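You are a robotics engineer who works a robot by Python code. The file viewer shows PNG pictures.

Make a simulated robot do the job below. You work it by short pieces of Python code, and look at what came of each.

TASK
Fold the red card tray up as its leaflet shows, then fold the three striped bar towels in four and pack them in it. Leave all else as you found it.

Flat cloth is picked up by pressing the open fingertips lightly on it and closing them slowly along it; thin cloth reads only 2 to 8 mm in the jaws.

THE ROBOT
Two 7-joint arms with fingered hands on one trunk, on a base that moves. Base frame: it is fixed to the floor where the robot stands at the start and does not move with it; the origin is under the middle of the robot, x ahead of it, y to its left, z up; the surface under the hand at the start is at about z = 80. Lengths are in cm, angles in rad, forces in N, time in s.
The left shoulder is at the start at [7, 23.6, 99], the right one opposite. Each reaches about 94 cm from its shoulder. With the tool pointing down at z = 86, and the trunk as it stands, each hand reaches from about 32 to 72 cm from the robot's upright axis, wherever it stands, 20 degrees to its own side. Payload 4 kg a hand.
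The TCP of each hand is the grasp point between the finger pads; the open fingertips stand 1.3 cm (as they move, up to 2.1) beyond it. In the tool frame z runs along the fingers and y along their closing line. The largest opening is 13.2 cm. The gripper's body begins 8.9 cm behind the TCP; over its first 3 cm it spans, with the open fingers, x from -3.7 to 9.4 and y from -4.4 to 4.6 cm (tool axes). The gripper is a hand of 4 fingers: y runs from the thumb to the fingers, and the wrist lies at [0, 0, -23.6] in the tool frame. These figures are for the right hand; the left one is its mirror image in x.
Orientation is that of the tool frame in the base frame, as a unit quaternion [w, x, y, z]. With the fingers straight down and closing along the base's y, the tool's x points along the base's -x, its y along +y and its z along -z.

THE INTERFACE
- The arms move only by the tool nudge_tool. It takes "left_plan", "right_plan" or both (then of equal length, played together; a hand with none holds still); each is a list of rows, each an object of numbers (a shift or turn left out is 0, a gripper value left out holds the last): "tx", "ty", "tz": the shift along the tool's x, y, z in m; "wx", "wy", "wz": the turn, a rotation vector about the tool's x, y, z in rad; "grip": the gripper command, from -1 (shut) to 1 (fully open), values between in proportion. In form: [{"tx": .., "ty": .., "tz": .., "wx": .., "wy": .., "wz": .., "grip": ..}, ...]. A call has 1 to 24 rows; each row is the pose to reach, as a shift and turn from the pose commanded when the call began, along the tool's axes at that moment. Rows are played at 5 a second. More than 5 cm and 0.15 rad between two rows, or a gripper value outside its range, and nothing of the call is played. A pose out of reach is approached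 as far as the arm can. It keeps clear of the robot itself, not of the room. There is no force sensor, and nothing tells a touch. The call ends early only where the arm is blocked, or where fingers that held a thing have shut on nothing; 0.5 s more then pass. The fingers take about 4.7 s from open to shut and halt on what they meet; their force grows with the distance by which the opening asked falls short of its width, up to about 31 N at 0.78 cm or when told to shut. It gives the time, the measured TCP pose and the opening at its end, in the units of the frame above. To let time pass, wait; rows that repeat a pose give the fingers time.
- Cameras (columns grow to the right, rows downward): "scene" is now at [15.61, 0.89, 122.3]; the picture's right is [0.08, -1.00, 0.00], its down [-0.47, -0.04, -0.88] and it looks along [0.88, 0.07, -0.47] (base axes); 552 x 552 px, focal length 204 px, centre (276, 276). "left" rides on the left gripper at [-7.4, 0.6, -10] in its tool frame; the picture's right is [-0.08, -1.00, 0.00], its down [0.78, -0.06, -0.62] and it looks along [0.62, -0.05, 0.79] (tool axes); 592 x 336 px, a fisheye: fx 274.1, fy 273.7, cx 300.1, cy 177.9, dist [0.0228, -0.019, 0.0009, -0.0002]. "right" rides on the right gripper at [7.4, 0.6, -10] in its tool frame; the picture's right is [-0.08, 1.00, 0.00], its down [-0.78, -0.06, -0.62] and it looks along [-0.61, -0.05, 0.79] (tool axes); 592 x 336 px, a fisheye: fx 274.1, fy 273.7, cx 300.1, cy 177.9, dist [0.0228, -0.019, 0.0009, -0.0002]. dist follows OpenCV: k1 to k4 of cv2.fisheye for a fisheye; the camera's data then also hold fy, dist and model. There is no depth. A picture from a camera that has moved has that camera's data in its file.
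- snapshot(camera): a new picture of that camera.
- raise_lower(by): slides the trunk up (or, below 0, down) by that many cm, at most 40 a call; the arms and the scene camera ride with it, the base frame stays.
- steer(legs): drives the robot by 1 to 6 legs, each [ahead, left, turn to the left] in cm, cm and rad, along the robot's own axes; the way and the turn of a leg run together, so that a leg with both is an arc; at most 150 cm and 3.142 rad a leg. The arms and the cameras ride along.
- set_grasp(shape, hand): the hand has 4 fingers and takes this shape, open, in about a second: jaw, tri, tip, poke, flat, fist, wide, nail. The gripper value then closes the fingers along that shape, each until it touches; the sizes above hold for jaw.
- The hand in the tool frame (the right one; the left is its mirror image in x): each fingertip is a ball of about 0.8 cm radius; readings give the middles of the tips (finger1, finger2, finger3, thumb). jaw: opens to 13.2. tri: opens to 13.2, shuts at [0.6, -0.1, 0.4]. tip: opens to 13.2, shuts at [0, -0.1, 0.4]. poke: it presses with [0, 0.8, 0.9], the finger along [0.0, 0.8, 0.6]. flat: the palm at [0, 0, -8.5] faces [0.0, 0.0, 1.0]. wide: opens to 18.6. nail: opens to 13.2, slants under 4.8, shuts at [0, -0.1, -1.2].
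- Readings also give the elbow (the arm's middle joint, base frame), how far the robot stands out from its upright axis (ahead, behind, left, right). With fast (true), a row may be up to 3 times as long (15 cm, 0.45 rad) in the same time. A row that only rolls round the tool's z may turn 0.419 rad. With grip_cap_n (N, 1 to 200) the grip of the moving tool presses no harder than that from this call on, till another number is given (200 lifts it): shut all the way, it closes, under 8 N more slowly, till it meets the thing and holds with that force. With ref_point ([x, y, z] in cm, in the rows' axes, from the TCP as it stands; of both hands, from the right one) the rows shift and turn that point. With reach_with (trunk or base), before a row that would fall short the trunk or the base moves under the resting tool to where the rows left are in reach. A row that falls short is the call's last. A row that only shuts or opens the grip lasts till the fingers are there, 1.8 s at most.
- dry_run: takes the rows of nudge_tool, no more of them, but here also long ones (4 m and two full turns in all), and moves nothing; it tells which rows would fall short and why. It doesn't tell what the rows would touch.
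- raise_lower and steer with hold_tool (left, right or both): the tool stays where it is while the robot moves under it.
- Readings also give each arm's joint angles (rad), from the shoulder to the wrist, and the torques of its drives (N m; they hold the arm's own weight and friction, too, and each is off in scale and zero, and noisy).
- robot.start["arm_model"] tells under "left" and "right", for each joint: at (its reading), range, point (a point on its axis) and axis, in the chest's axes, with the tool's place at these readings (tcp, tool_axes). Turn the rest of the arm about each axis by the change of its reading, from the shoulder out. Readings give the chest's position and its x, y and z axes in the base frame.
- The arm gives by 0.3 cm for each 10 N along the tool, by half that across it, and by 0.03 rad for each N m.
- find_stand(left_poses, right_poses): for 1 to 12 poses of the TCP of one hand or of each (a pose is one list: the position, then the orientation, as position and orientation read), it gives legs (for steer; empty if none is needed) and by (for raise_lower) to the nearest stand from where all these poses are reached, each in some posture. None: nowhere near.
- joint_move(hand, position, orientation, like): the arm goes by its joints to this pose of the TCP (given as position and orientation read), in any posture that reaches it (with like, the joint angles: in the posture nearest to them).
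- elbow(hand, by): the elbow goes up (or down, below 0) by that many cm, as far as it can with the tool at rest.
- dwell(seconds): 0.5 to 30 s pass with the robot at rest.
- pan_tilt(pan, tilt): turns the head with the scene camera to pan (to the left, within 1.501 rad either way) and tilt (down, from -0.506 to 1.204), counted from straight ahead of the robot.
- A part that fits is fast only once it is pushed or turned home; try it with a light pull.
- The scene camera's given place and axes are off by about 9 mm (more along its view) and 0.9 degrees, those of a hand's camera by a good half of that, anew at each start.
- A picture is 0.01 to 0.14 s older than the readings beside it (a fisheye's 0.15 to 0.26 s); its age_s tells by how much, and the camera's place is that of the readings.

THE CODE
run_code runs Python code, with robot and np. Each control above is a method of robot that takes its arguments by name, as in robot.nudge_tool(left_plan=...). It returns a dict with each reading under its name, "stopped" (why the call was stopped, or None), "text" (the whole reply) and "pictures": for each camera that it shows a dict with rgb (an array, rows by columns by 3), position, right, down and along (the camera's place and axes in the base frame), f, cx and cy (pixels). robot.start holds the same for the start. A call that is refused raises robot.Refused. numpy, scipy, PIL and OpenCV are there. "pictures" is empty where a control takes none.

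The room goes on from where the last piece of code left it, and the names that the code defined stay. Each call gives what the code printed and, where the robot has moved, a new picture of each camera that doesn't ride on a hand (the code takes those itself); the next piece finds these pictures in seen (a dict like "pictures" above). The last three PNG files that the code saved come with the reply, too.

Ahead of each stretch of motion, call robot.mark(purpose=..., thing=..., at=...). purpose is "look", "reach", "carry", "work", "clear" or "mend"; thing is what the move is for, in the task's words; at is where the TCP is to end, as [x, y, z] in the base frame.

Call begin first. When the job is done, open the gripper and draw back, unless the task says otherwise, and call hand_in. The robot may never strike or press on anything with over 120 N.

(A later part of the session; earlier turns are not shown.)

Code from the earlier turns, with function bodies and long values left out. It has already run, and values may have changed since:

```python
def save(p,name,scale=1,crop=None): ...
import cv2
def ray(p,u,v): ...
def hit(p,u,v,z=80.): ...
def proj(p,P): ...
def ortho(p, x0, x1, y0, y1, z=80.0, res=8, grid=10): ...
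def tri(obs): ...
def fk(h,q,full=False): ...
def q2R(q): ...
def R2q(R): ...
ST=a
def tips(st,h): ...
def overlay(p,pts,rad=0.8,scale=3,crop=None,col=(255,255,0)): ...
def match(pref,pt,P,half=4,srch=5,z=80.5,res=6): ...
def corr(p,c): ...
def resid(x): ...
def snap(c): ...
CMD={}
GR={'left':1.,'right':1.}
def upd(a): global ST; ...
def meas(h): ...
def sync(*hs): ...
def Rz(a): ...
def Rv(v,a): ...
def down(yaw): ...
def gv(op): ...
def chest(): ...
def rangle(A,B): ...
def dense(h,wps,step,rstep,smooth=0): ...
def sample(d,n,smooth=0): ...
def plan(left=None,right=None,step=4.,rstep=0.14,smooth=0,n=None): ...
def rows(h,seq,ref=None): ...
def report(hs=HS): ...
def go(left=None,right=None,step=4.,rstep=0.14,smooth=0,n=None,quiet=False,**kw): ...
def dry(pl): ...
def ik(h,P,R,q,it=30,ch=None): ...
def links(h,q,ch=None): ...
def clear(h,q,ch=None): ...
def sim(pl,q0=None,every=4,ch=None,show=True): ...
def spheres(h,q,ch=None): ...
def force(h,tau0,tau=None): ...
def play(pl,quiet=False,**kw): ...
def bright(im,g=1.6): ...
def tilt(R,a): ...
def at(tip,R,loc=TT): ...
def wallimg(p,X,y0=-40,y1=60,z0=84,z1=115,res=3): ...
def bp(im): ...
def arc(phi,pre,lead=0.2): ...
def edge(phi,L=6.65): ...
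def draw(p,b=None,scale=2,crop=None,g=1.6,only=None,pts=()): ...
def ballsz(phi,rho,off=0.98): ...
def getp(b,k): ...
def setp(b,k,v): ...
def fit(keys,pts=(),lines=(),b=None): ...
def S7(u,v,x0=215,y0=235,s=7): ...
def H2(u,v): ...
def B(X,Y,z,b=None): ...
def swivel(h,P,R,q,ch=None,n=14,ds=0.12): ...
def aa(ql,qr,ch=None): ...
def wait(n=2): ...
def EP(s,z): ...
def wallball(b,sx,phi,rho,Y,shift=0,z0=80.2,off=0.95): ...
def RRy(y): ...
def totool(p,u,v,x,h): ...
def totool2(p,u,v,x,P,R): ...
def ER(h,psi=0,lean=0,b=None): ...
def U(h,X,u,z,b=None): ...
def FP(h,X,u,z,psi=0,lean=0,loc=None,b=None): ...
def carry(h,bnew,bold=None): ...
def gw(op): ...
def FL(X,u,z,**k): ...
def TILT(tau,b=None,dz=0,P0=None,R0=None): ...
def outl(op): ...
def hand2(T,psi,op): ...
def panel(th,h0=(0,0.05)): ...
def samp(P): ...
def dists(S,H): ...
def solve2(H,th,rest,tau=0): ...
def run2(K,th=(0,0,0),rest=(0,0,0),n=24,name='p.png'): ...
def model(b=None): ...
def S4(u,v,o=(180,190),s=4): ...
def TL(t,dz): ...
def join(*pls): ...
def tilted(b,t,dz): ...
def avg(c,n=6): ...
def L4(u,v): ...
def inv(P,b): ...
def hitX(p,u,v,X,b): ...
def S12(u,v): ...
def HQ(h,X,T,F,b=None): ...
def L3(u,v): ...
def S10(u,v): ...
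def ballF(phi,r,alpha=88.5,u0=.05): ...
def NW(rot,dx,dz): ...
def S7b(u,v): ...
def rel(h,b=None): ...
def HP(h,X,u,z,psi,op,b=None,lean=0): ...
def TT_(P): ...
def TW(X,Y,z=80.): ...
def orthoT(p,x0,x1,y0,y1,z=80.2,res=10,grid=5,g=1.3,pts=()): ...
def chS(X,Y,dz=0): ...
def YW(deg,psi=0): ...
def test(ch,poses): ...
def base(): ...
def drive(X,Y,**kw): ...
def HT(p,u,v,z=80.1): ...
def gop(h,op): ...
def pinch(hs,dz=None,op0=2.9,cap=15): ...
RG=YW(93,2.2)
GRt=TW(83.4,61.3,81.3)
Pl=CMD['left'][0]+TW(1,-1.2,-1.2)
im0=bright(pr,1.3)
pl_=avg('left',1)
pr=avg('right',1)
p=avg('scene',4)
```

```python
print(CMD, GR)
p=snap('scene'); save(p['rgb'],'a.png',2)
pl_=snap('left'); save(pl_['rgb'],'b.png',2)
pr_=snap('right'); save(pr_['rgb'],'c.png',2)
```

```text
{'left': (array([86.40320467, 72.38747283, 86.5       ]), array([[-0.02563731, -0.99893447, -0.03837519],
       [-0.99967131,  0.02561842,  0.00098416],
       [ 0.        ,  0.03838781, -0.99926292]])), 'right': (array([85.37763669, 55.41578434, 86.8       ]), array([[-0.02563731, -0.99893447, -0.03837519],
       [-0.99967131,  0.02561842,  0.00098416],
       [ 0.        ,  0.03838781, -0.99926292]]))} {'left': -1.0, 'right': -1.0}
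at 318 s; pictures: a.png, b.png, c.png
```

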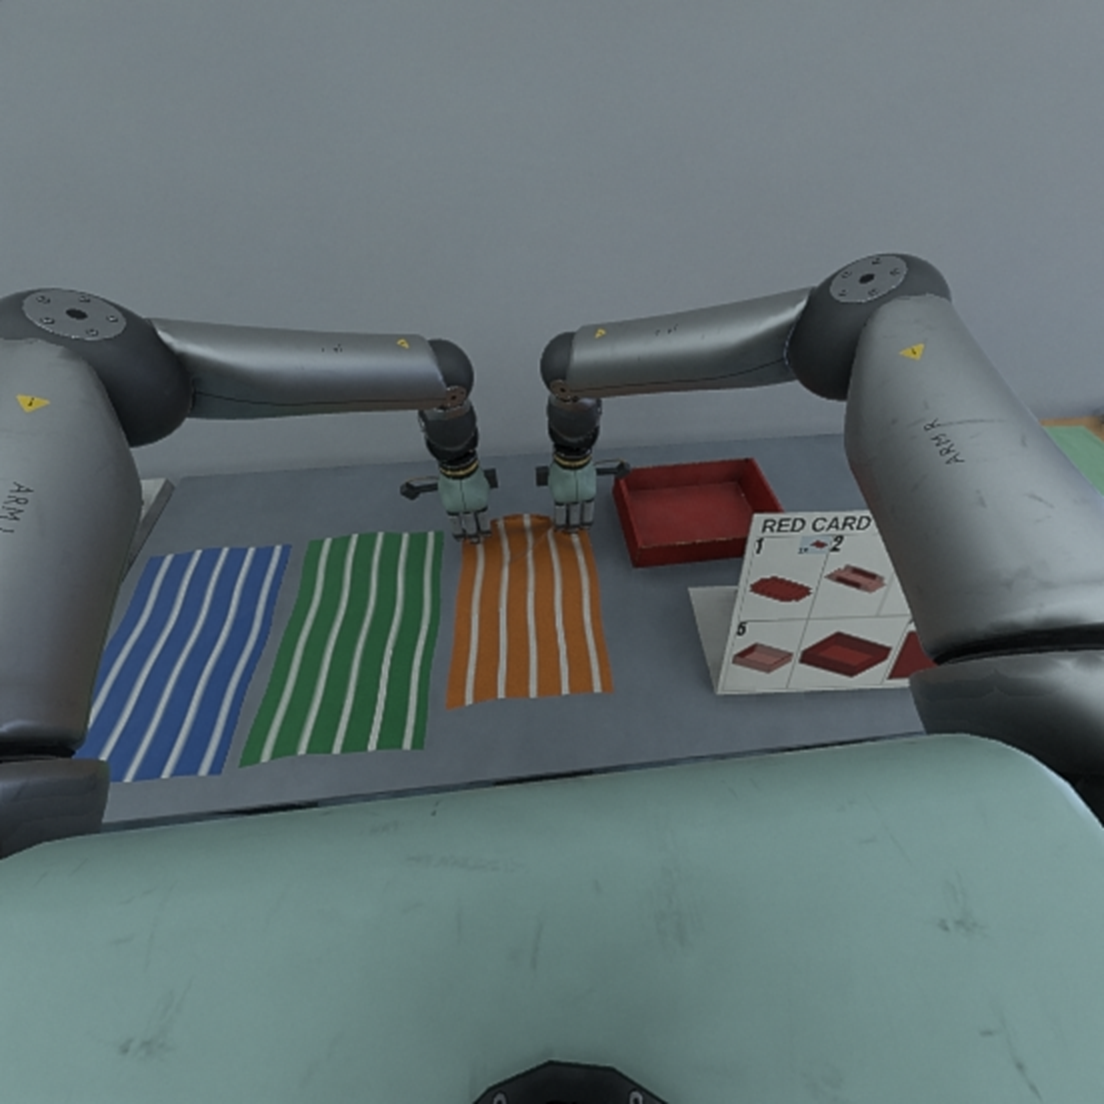

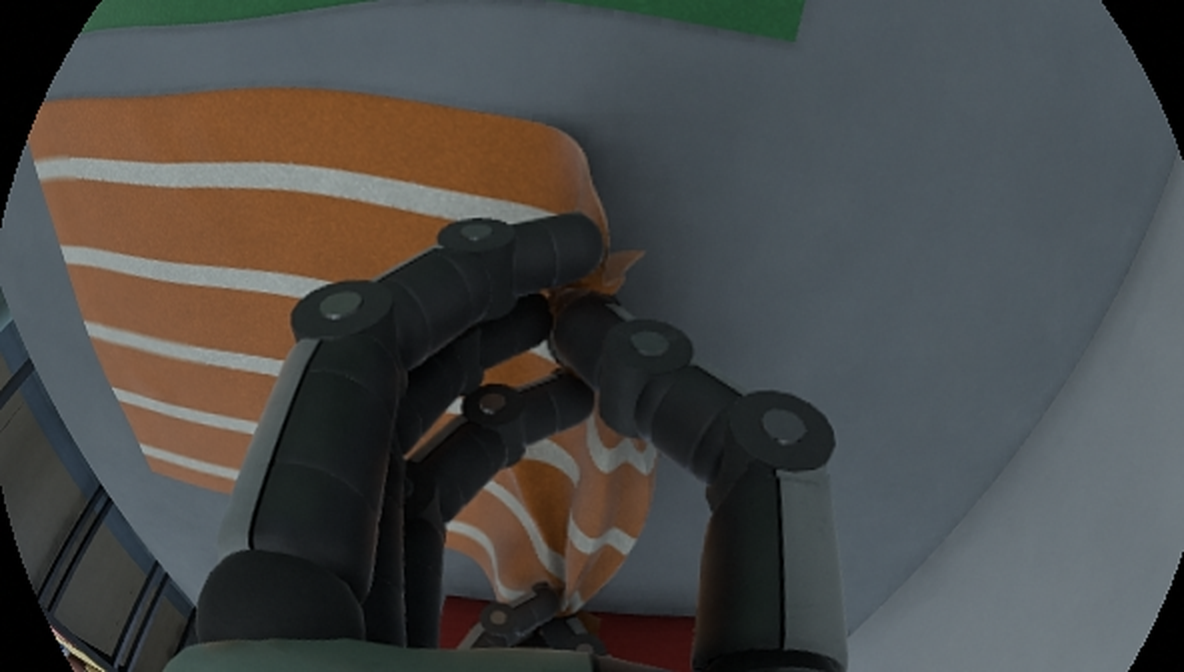

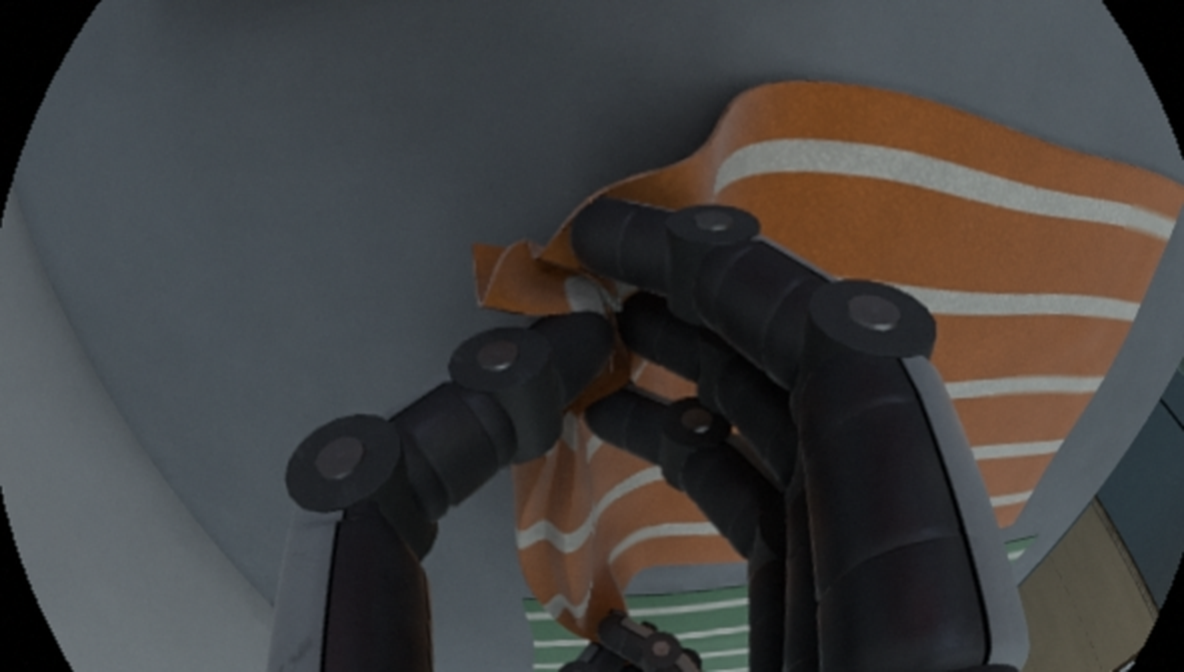

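```python
robot.mark(purpose='work',thing='orange striped bar towel (first fold)',at=TW(62,71.5,85).tolist())
pl=plan(left=[(TW(76,79.4,89.3),RG,-1),(TW(71.5,79.9,90.3),RG,-1),(TW(66.5,80.4,88.5),RG,-1),(TW(62.3,80.8,85.0),RG,-1)],
        right=[(TW(76.4,62.0,89.4),RG,-1),(TW(72,62.1,90.2),RG,-1),(TW(67.2,62.2,88.5),RG,-1),(TW(63.1,62.4,85.3),RG,-1)],step=1.6,smooth=1)
sim(pl,show=False)
play(pl)
p=avg('scene',3); L=avg('left',3); R_=avg('right',3)
save(np.hstack([orthoT(q,45,85,50,92,80.2,12) for q in (L,p,R_)]),'a.png')
save(L,'b.png',2); save(R_,'c.png',2)
```

```text
rows 13 min leaflet/wall/table {'left': [34.3, 24.2, 12.2], 'right': [11.2, 23.8, 12.5]} arm-arm 5.4 ikerr 0.000
left t 321.3 P [68.34 75.64 85.01] err [-0.07 -0.06  0.01] [-0.002  0.003  0.   ] open 0.14 
   q [1.735, 0.435, -2.082, 2.068, -1.108, -0.035, 0.059] tau [17.59, 0.74, 7.39, -0.52, -0.82, 0.25, 0.0] 
   elbow [69.41, 100.9, 129.21] tips [[-2.24, 0.22, 0.18], [-0.07, 1.23, 0.57], [2.34, 0.12, 0.28], [0.09, -0.5, 0.13]]
right t 321.3 P [67.69 57.43 85.4 ] err [-0.08  0.14  0.1 ] [-0.001 -0.002  0.   ] open 0.1 
   q [1.723, 0.36, -2.042, 2.011, -1.134, -0.01, -0.017] tau [19.55, 2.25, 8.72, 0.36, -0.72, 0.09, 0.01] 
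   elbow [64.81, 32.19, 129.11] tips [[2.28, 0.45, 0.31], [0.06, 1.21, 0.6], [-2.33, 0.3, 0.28], [0.05, -0.54, 0.2]]
at 321 s; pictures: scene, a.png, b.png, c.png
```

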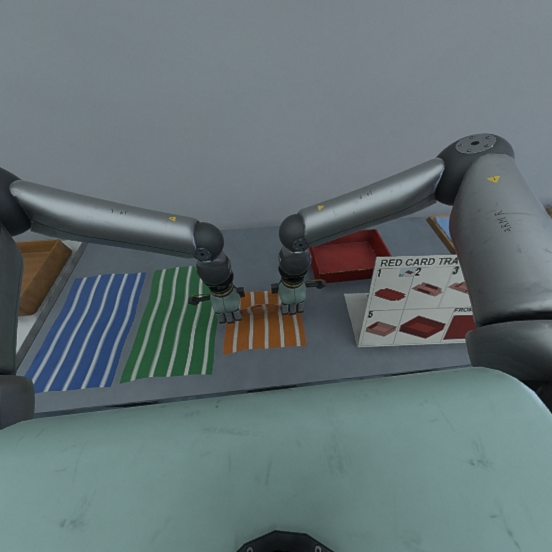

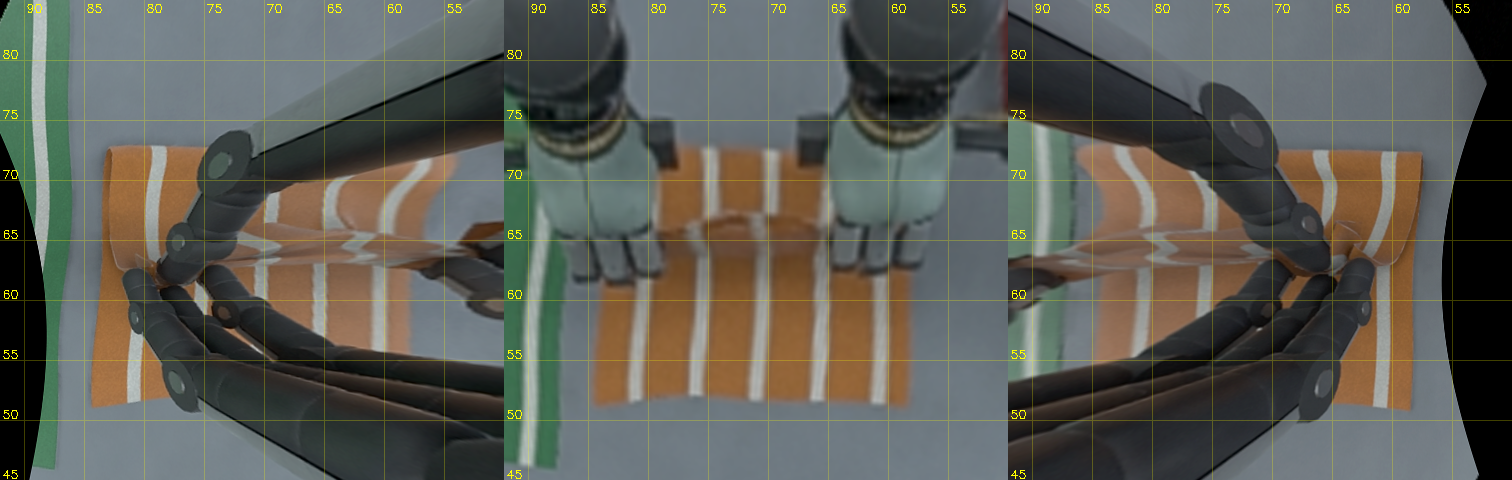

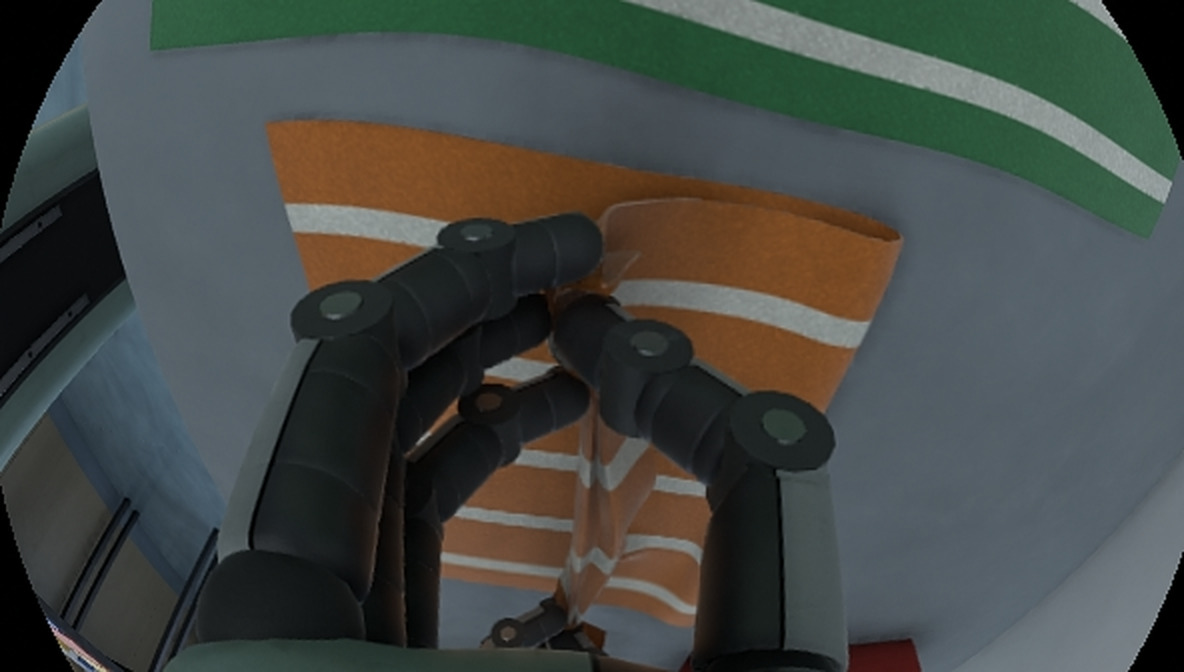

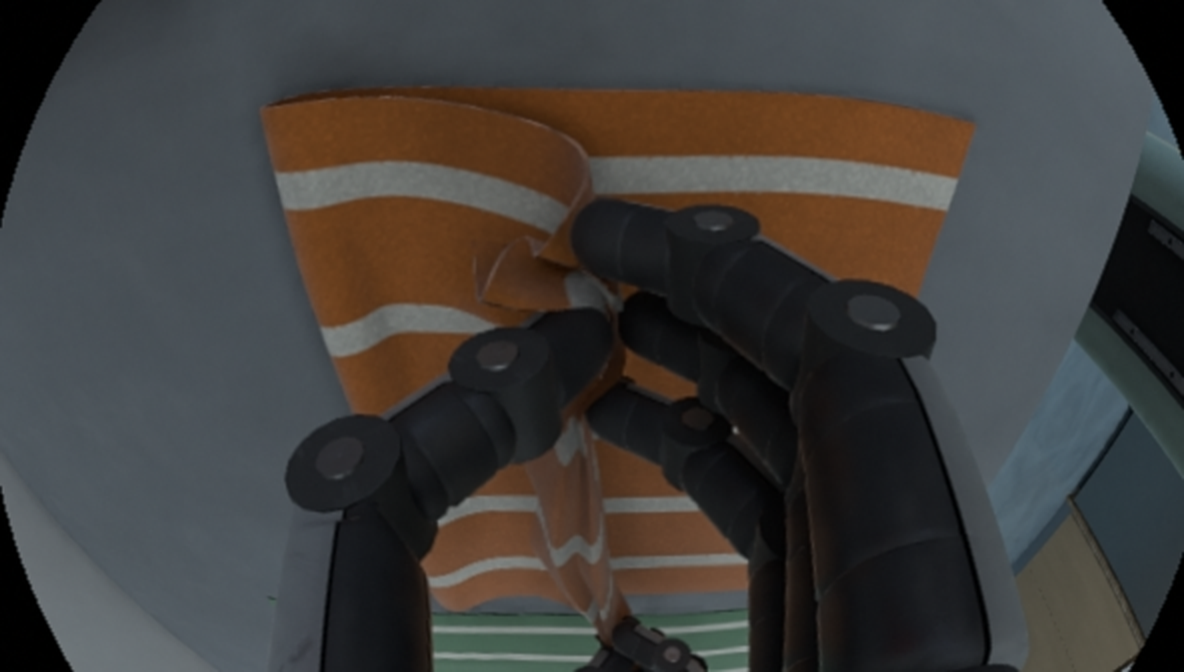

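```python
save(bright(L,1.5),'a.png',5,(230,90,400,336)); save(bright(R_,1.5),'b.png',5,(200,90,370,336)); save(bright(p,1.3),'c.png',8,(205,275,325,365))
```

```text
at 321 s; pictures: a.png, b.png, c.png
```

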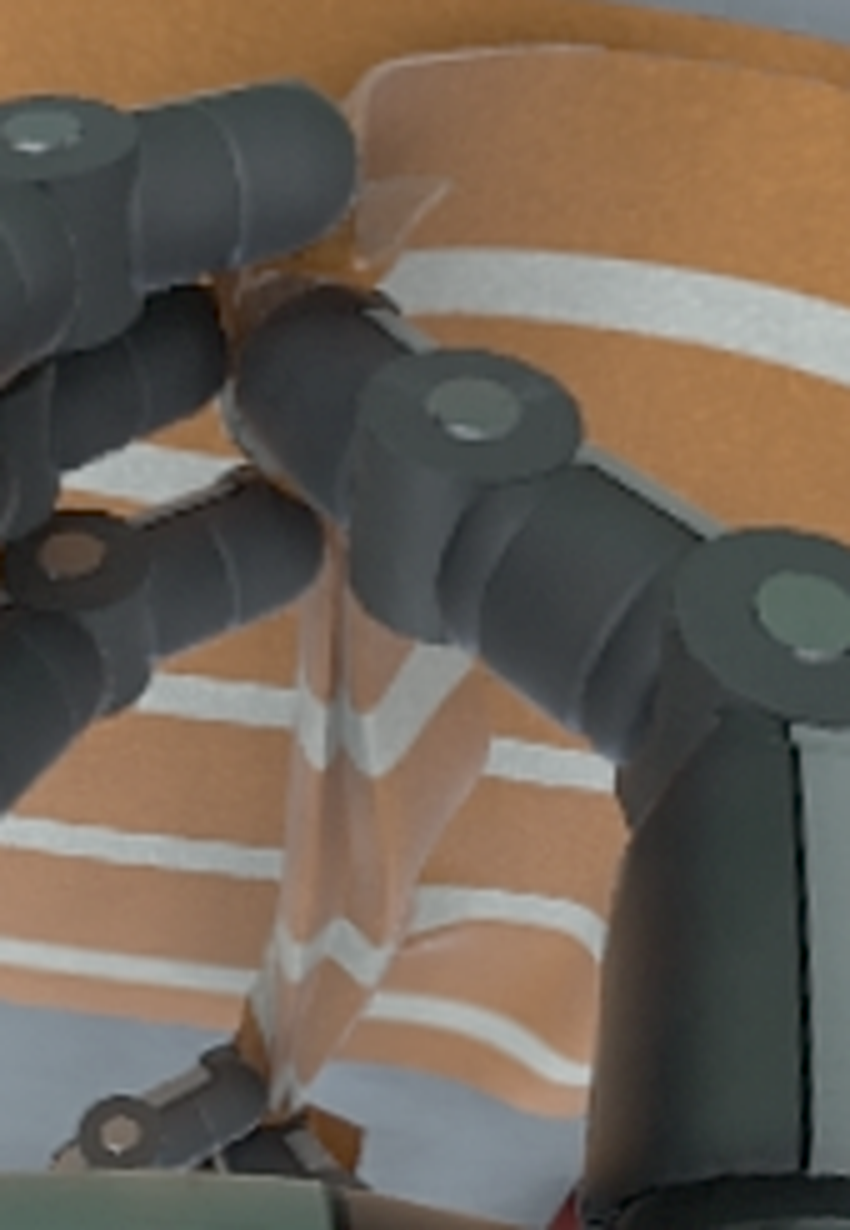

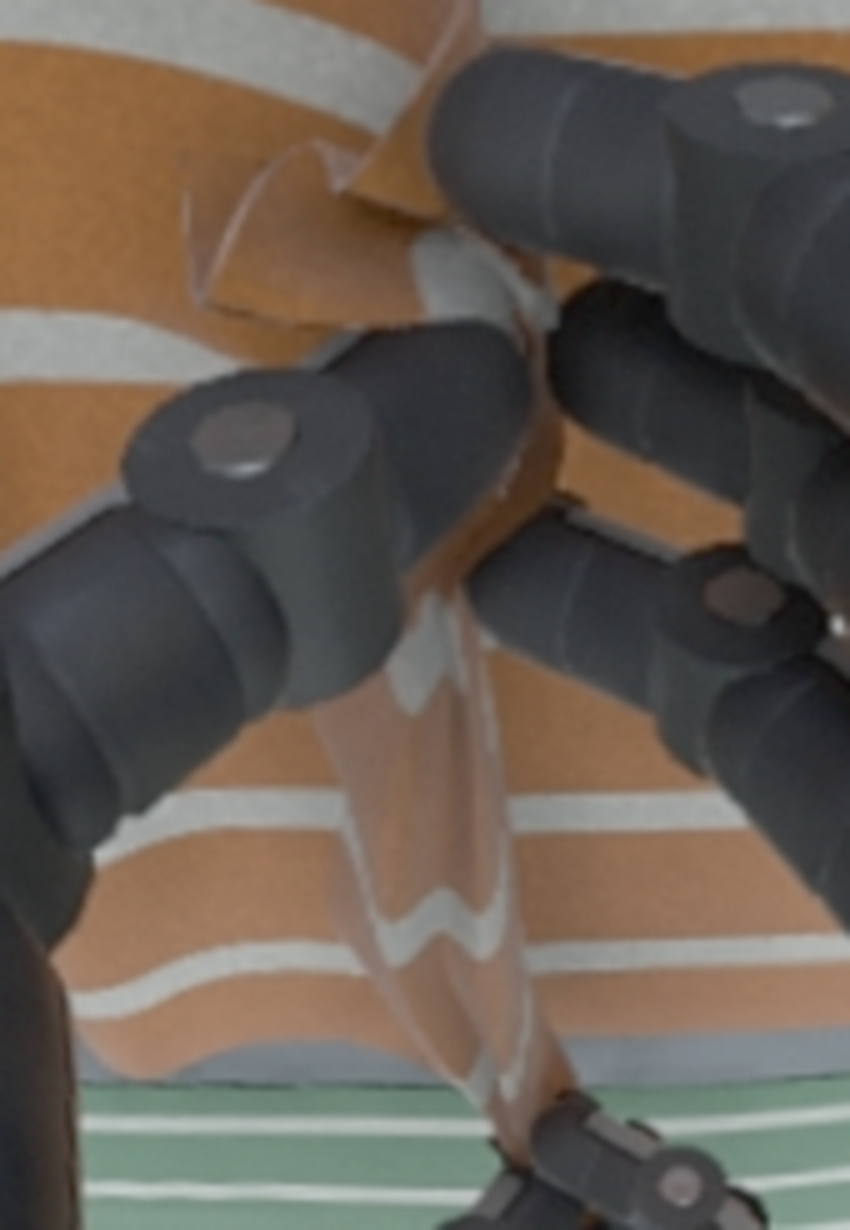

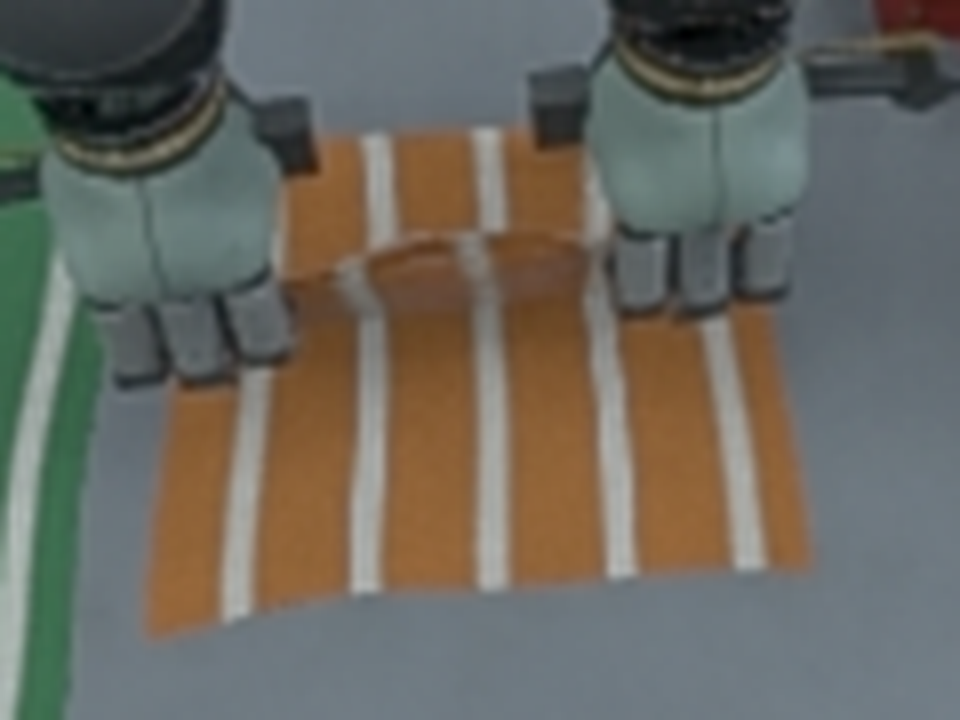

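```python
robot.mark(purpose='work',thing='orange striped bar towel (first fold)',at=TW(59,71.5,83.6).tolist())
p1=plan(left=[(TW(60.2,81.0,83.7),RG,-1)],right=[(TW(60.9,62.5,84.0),RG,-1)],step=1.2)
play(p1,quiet=True)
L0=snap('left'); R0=snap('right')
p2=plan(left=[(TW(58.9,81.0,83.6),RG,gop('left',3.4))],right=[(TW(59.6,62.5,83.9),RG,gop('right',3.4))],n=5)
play(p2)
p=avg('scene',3); L=avg('left',3); R_=avg('right',3)
save(np.vstack([np.hstack([orthoT(q,45,85,50,92,80.2,12) for q in (L,p,R_)]),np.hstack([orthoT(q,45,85,50,92,80.2,12) for q in (L0,p,R0)])]),'a.png')
save(L,'b.png',2); save(R_,'c.png',2)
```

```text
left t 324.3 P [64.97 76.16 83.59] err [-0.06 -0.   -0.01] [-0.     0.004  0.   ] open 3.31 
   q [1.695, 0.438, -2.094, 2.152, -1.105, -0.117, 0.129] tau [16.76, 0.44, 8.14, 0.1, -0.05, 0.21, -0.1] 
   elbow [69.5, 101.0, 127.91] tips [[-2.29, 2.53, 0.53], [-0.03, 2.5, 0.43], [2.28, 2.49, 0.49], [0.04, -2.57, 0.36]]
right t 324.3 P [64.21 57.81 84.03] err [-0.08  0.14  0.13] [-0.001 -0.002  0.   ] open 3.01 
   q [1.682, 0.353, -2.051, 2.096, -1.133, -0.091, 0.065] tau [18.07, 1.67, 9.16, 1.0, 0.05, 0.1, 0.03] 
   elbow [65.01, 32.39, 127.68] tips [[2.27, 2.42, 0.48], [-0.04, 2.49, 0.51], [-2.36, 2.31, 0.63], [0.0, -2.55, 0.39]]
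at 324 s; pictures: scene, a.png, b.png, c.png
```

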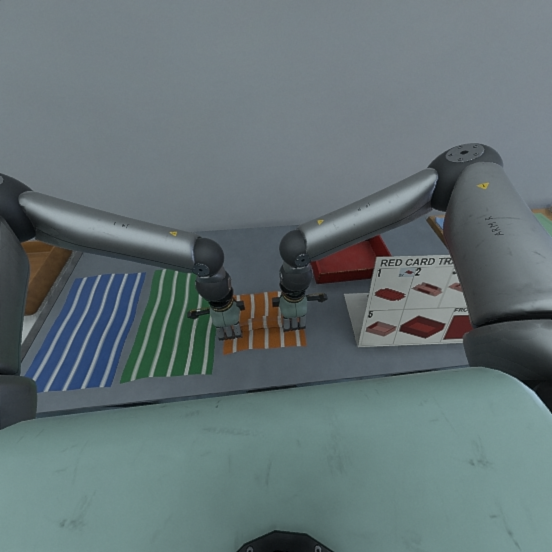

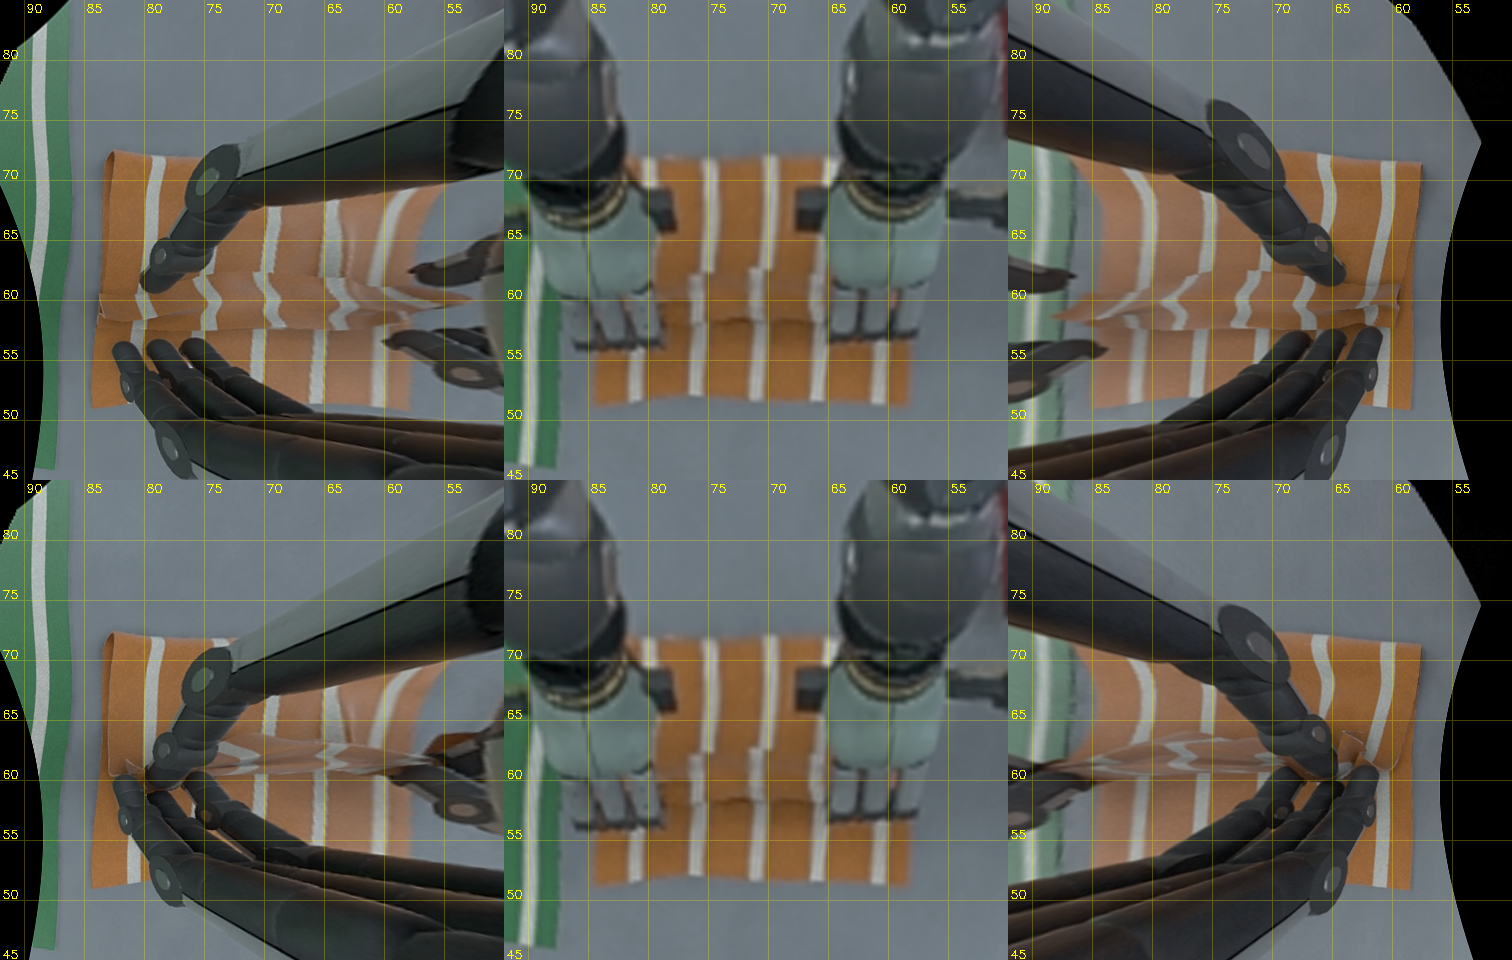

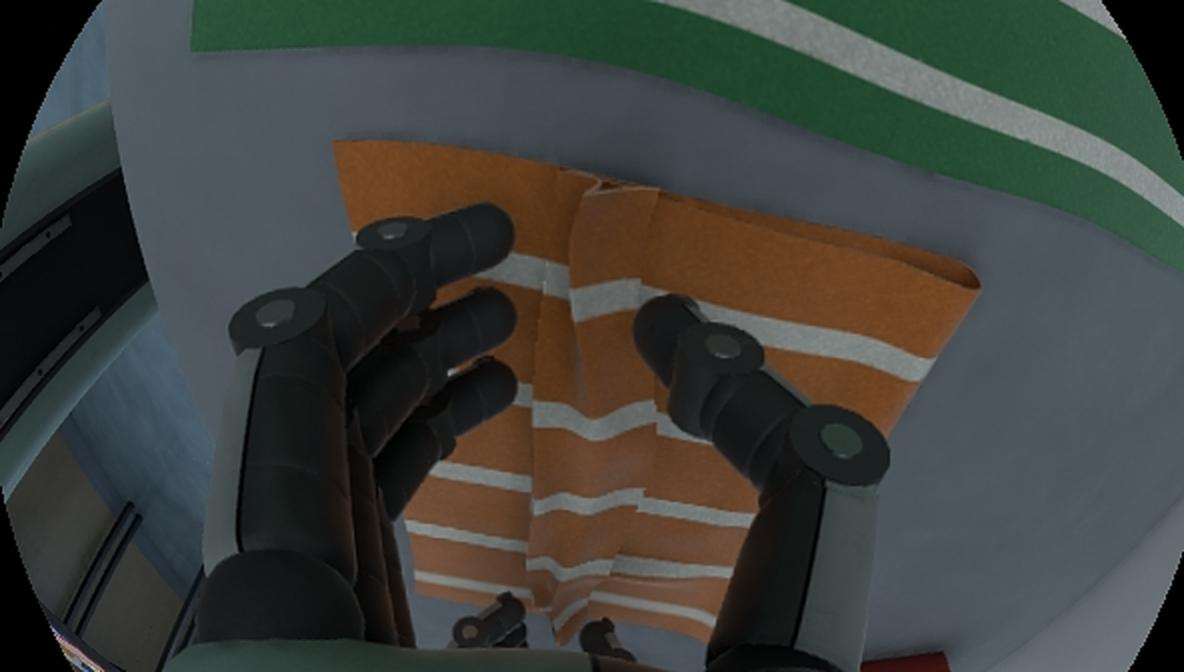

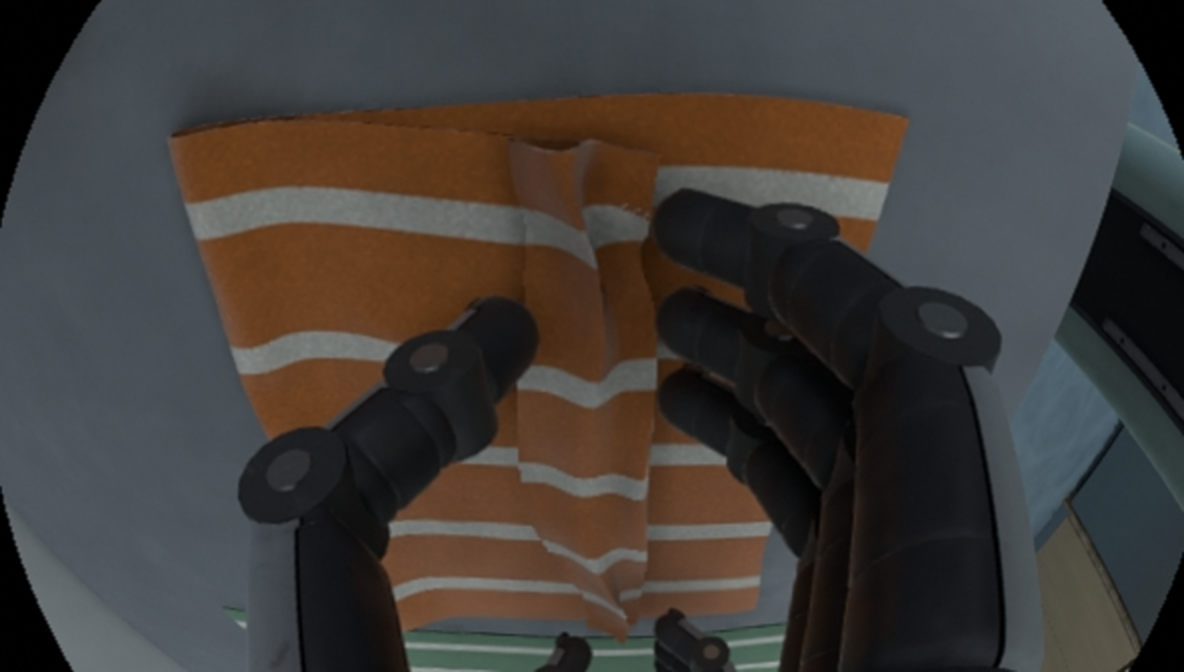

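```python
RB=YW(93,13)
def thumbP(X,Y,z,R,op): return TW(X,Y,z)-R@np.array([0,-(op/2+0.92),0.38])
robot.mark(purpose='work',thing='orange striped bar towel (smooth the hem)',at=TW(51,71.7,84).tolist())
op=5.5
W={}
for h,Y,z in (('left',80.2,81.25),('right',63.3,81.65)):
    W[h]=[(thumbP(63.6,Y,z+1.2,RB,op),RB,gop(h,op),0.9),(thumbP(62.9,Y,z,RB,op),RB,gop(h,op),0.8),(thumbP(56,Y,z+0.05,RB,op),RB,gop(h,op),1.2),(thumbP(53.5,Y,z+0.8,RB,op),RB,gop(h,op),1.2),(thumbP(52,Y,z+4,RB,op),RB,gop(h,op),1.6)]
pl=plan(**W); sim(pl,show=False)
play(pl)
p=avg('scene',3); L=avg('left',3); R_=avg('right',3)
save(np.hstack([orthoT(q,45,85,50,92,80.2,12) for q in (L,p,R_)]),'a.png')
save(L,'b.png',2); save(R_,'c.png',2)
```

```text
rows 16 min leaflet/wall/table {'left': [33.3, 37.9, 9.3], 'right': [10.4, 38.0, 9.7]} arm-arm 6.8 ikerr 0.000
left t 328.5 P [54.47 75.88 86.41] err [-0.13 -0.11 -0.04] [-0.003 -0.    -0.001] open 5.42 
   q [1.691, 0.426, -2.032, 2.351, -1.117, 0.007, 0.335] tau [14.57, -0.12, 7.1, 0.29, 0.19, 0.32, -0.05] 
   elbow [69.6, 100.5, 127.89] tips [[-2.35, 3.52, 0.48], [-0.07, 3.49, 0.51], [2.29, 3.51, 0.6], [-0.05, -3.74, 0.44]]
right t 328.5 P [53.16 59.24 86.98] err [-0.12  0.09  0.13] [-0.001  0.004  0.002] open 5.35 
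   q [1.665, 0.333, -1.963, 2.304, -1.175, 0.047, 0.295] tau [16.98, 1.62, 8.68, 1.45, 0.17, 0.24, 0.02] 
   elbow [65.29, 33.11, 127.39] tips [[2.35, 3.5, 0.5], [0.04, 3.52, 0.67], [-2.31, 3.46, 0.58], [0.05, -3.7, 0.37]]
at 329 s; pictures: scene, a.png, b.png, c.png
```

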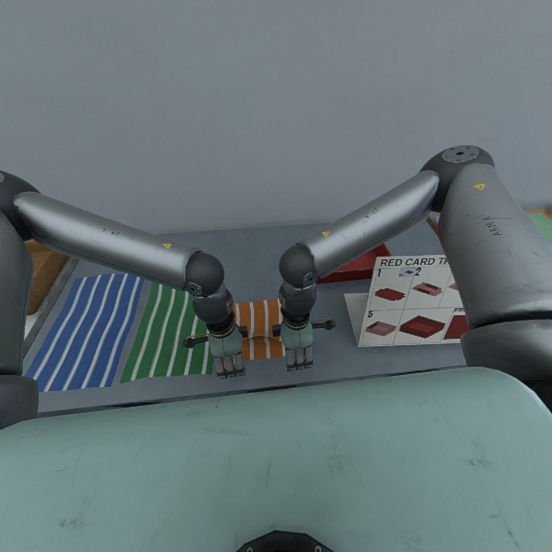

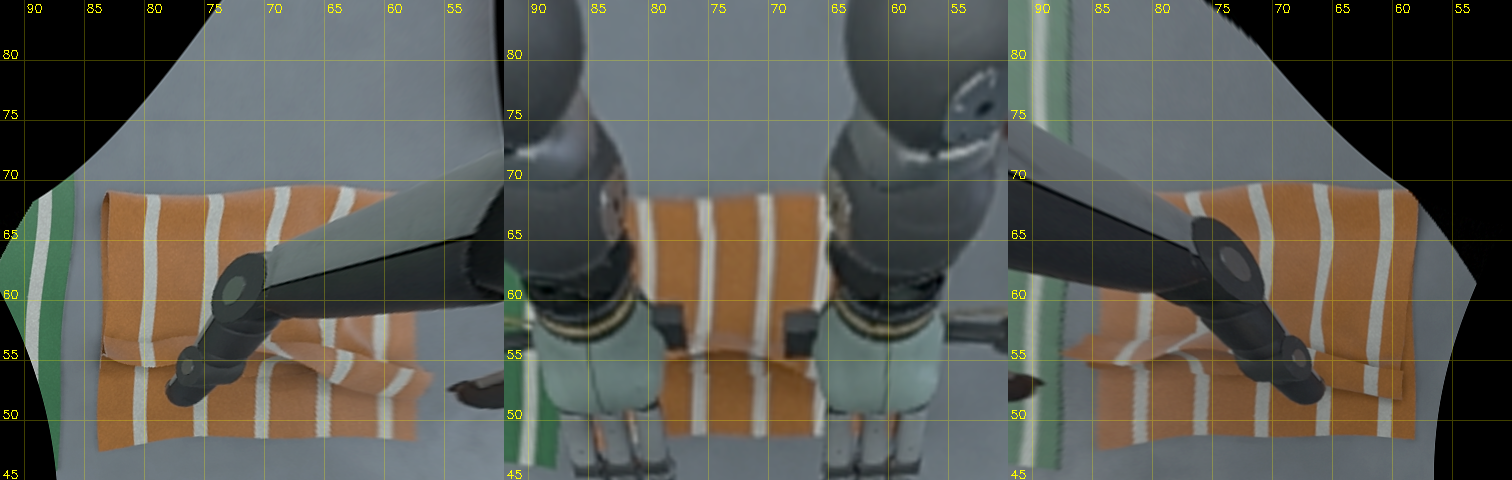

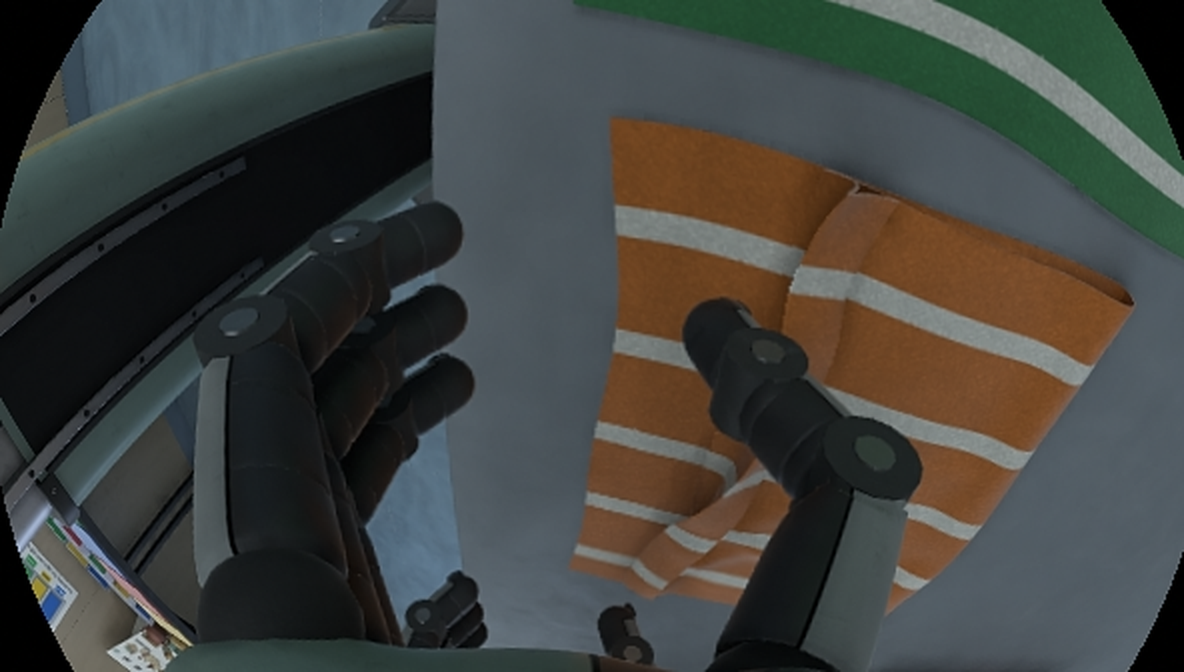

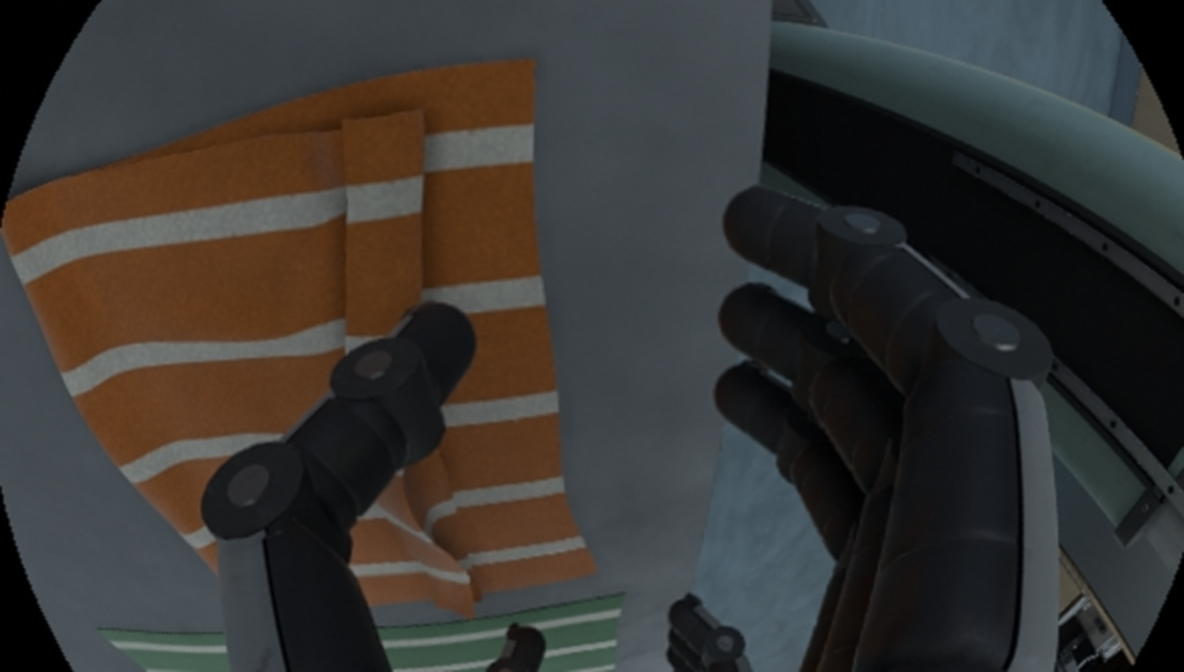

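```python
save(orthoT(R_,46,72,56,74,80.5,45,grid=1,g=1.6),'a.png'); save(orthoT(L,46,72,66,86,80.5,45,grid=1,g=1.6),'b.png')
save(np.hstack([cv2.resize(bright(L,1.5)[80:320,270:470],None,fx=4,fy=4,interpolation=cv2.INTER_CUBIC),cv2.resize(bright(R_,1.7)[80:320,130:330],None,fx=4,fy=4,interpolation=cv2.INTER_CUBIC)]),'c.png')
print(TT_(np.array(L['position'])),TT_(np.array(R_['position'])))
```

```text
[50.32114233 87.88078736] [50.09182231 56.47076393]
at 329 s; pictures: a.png, b.png, c.png
```

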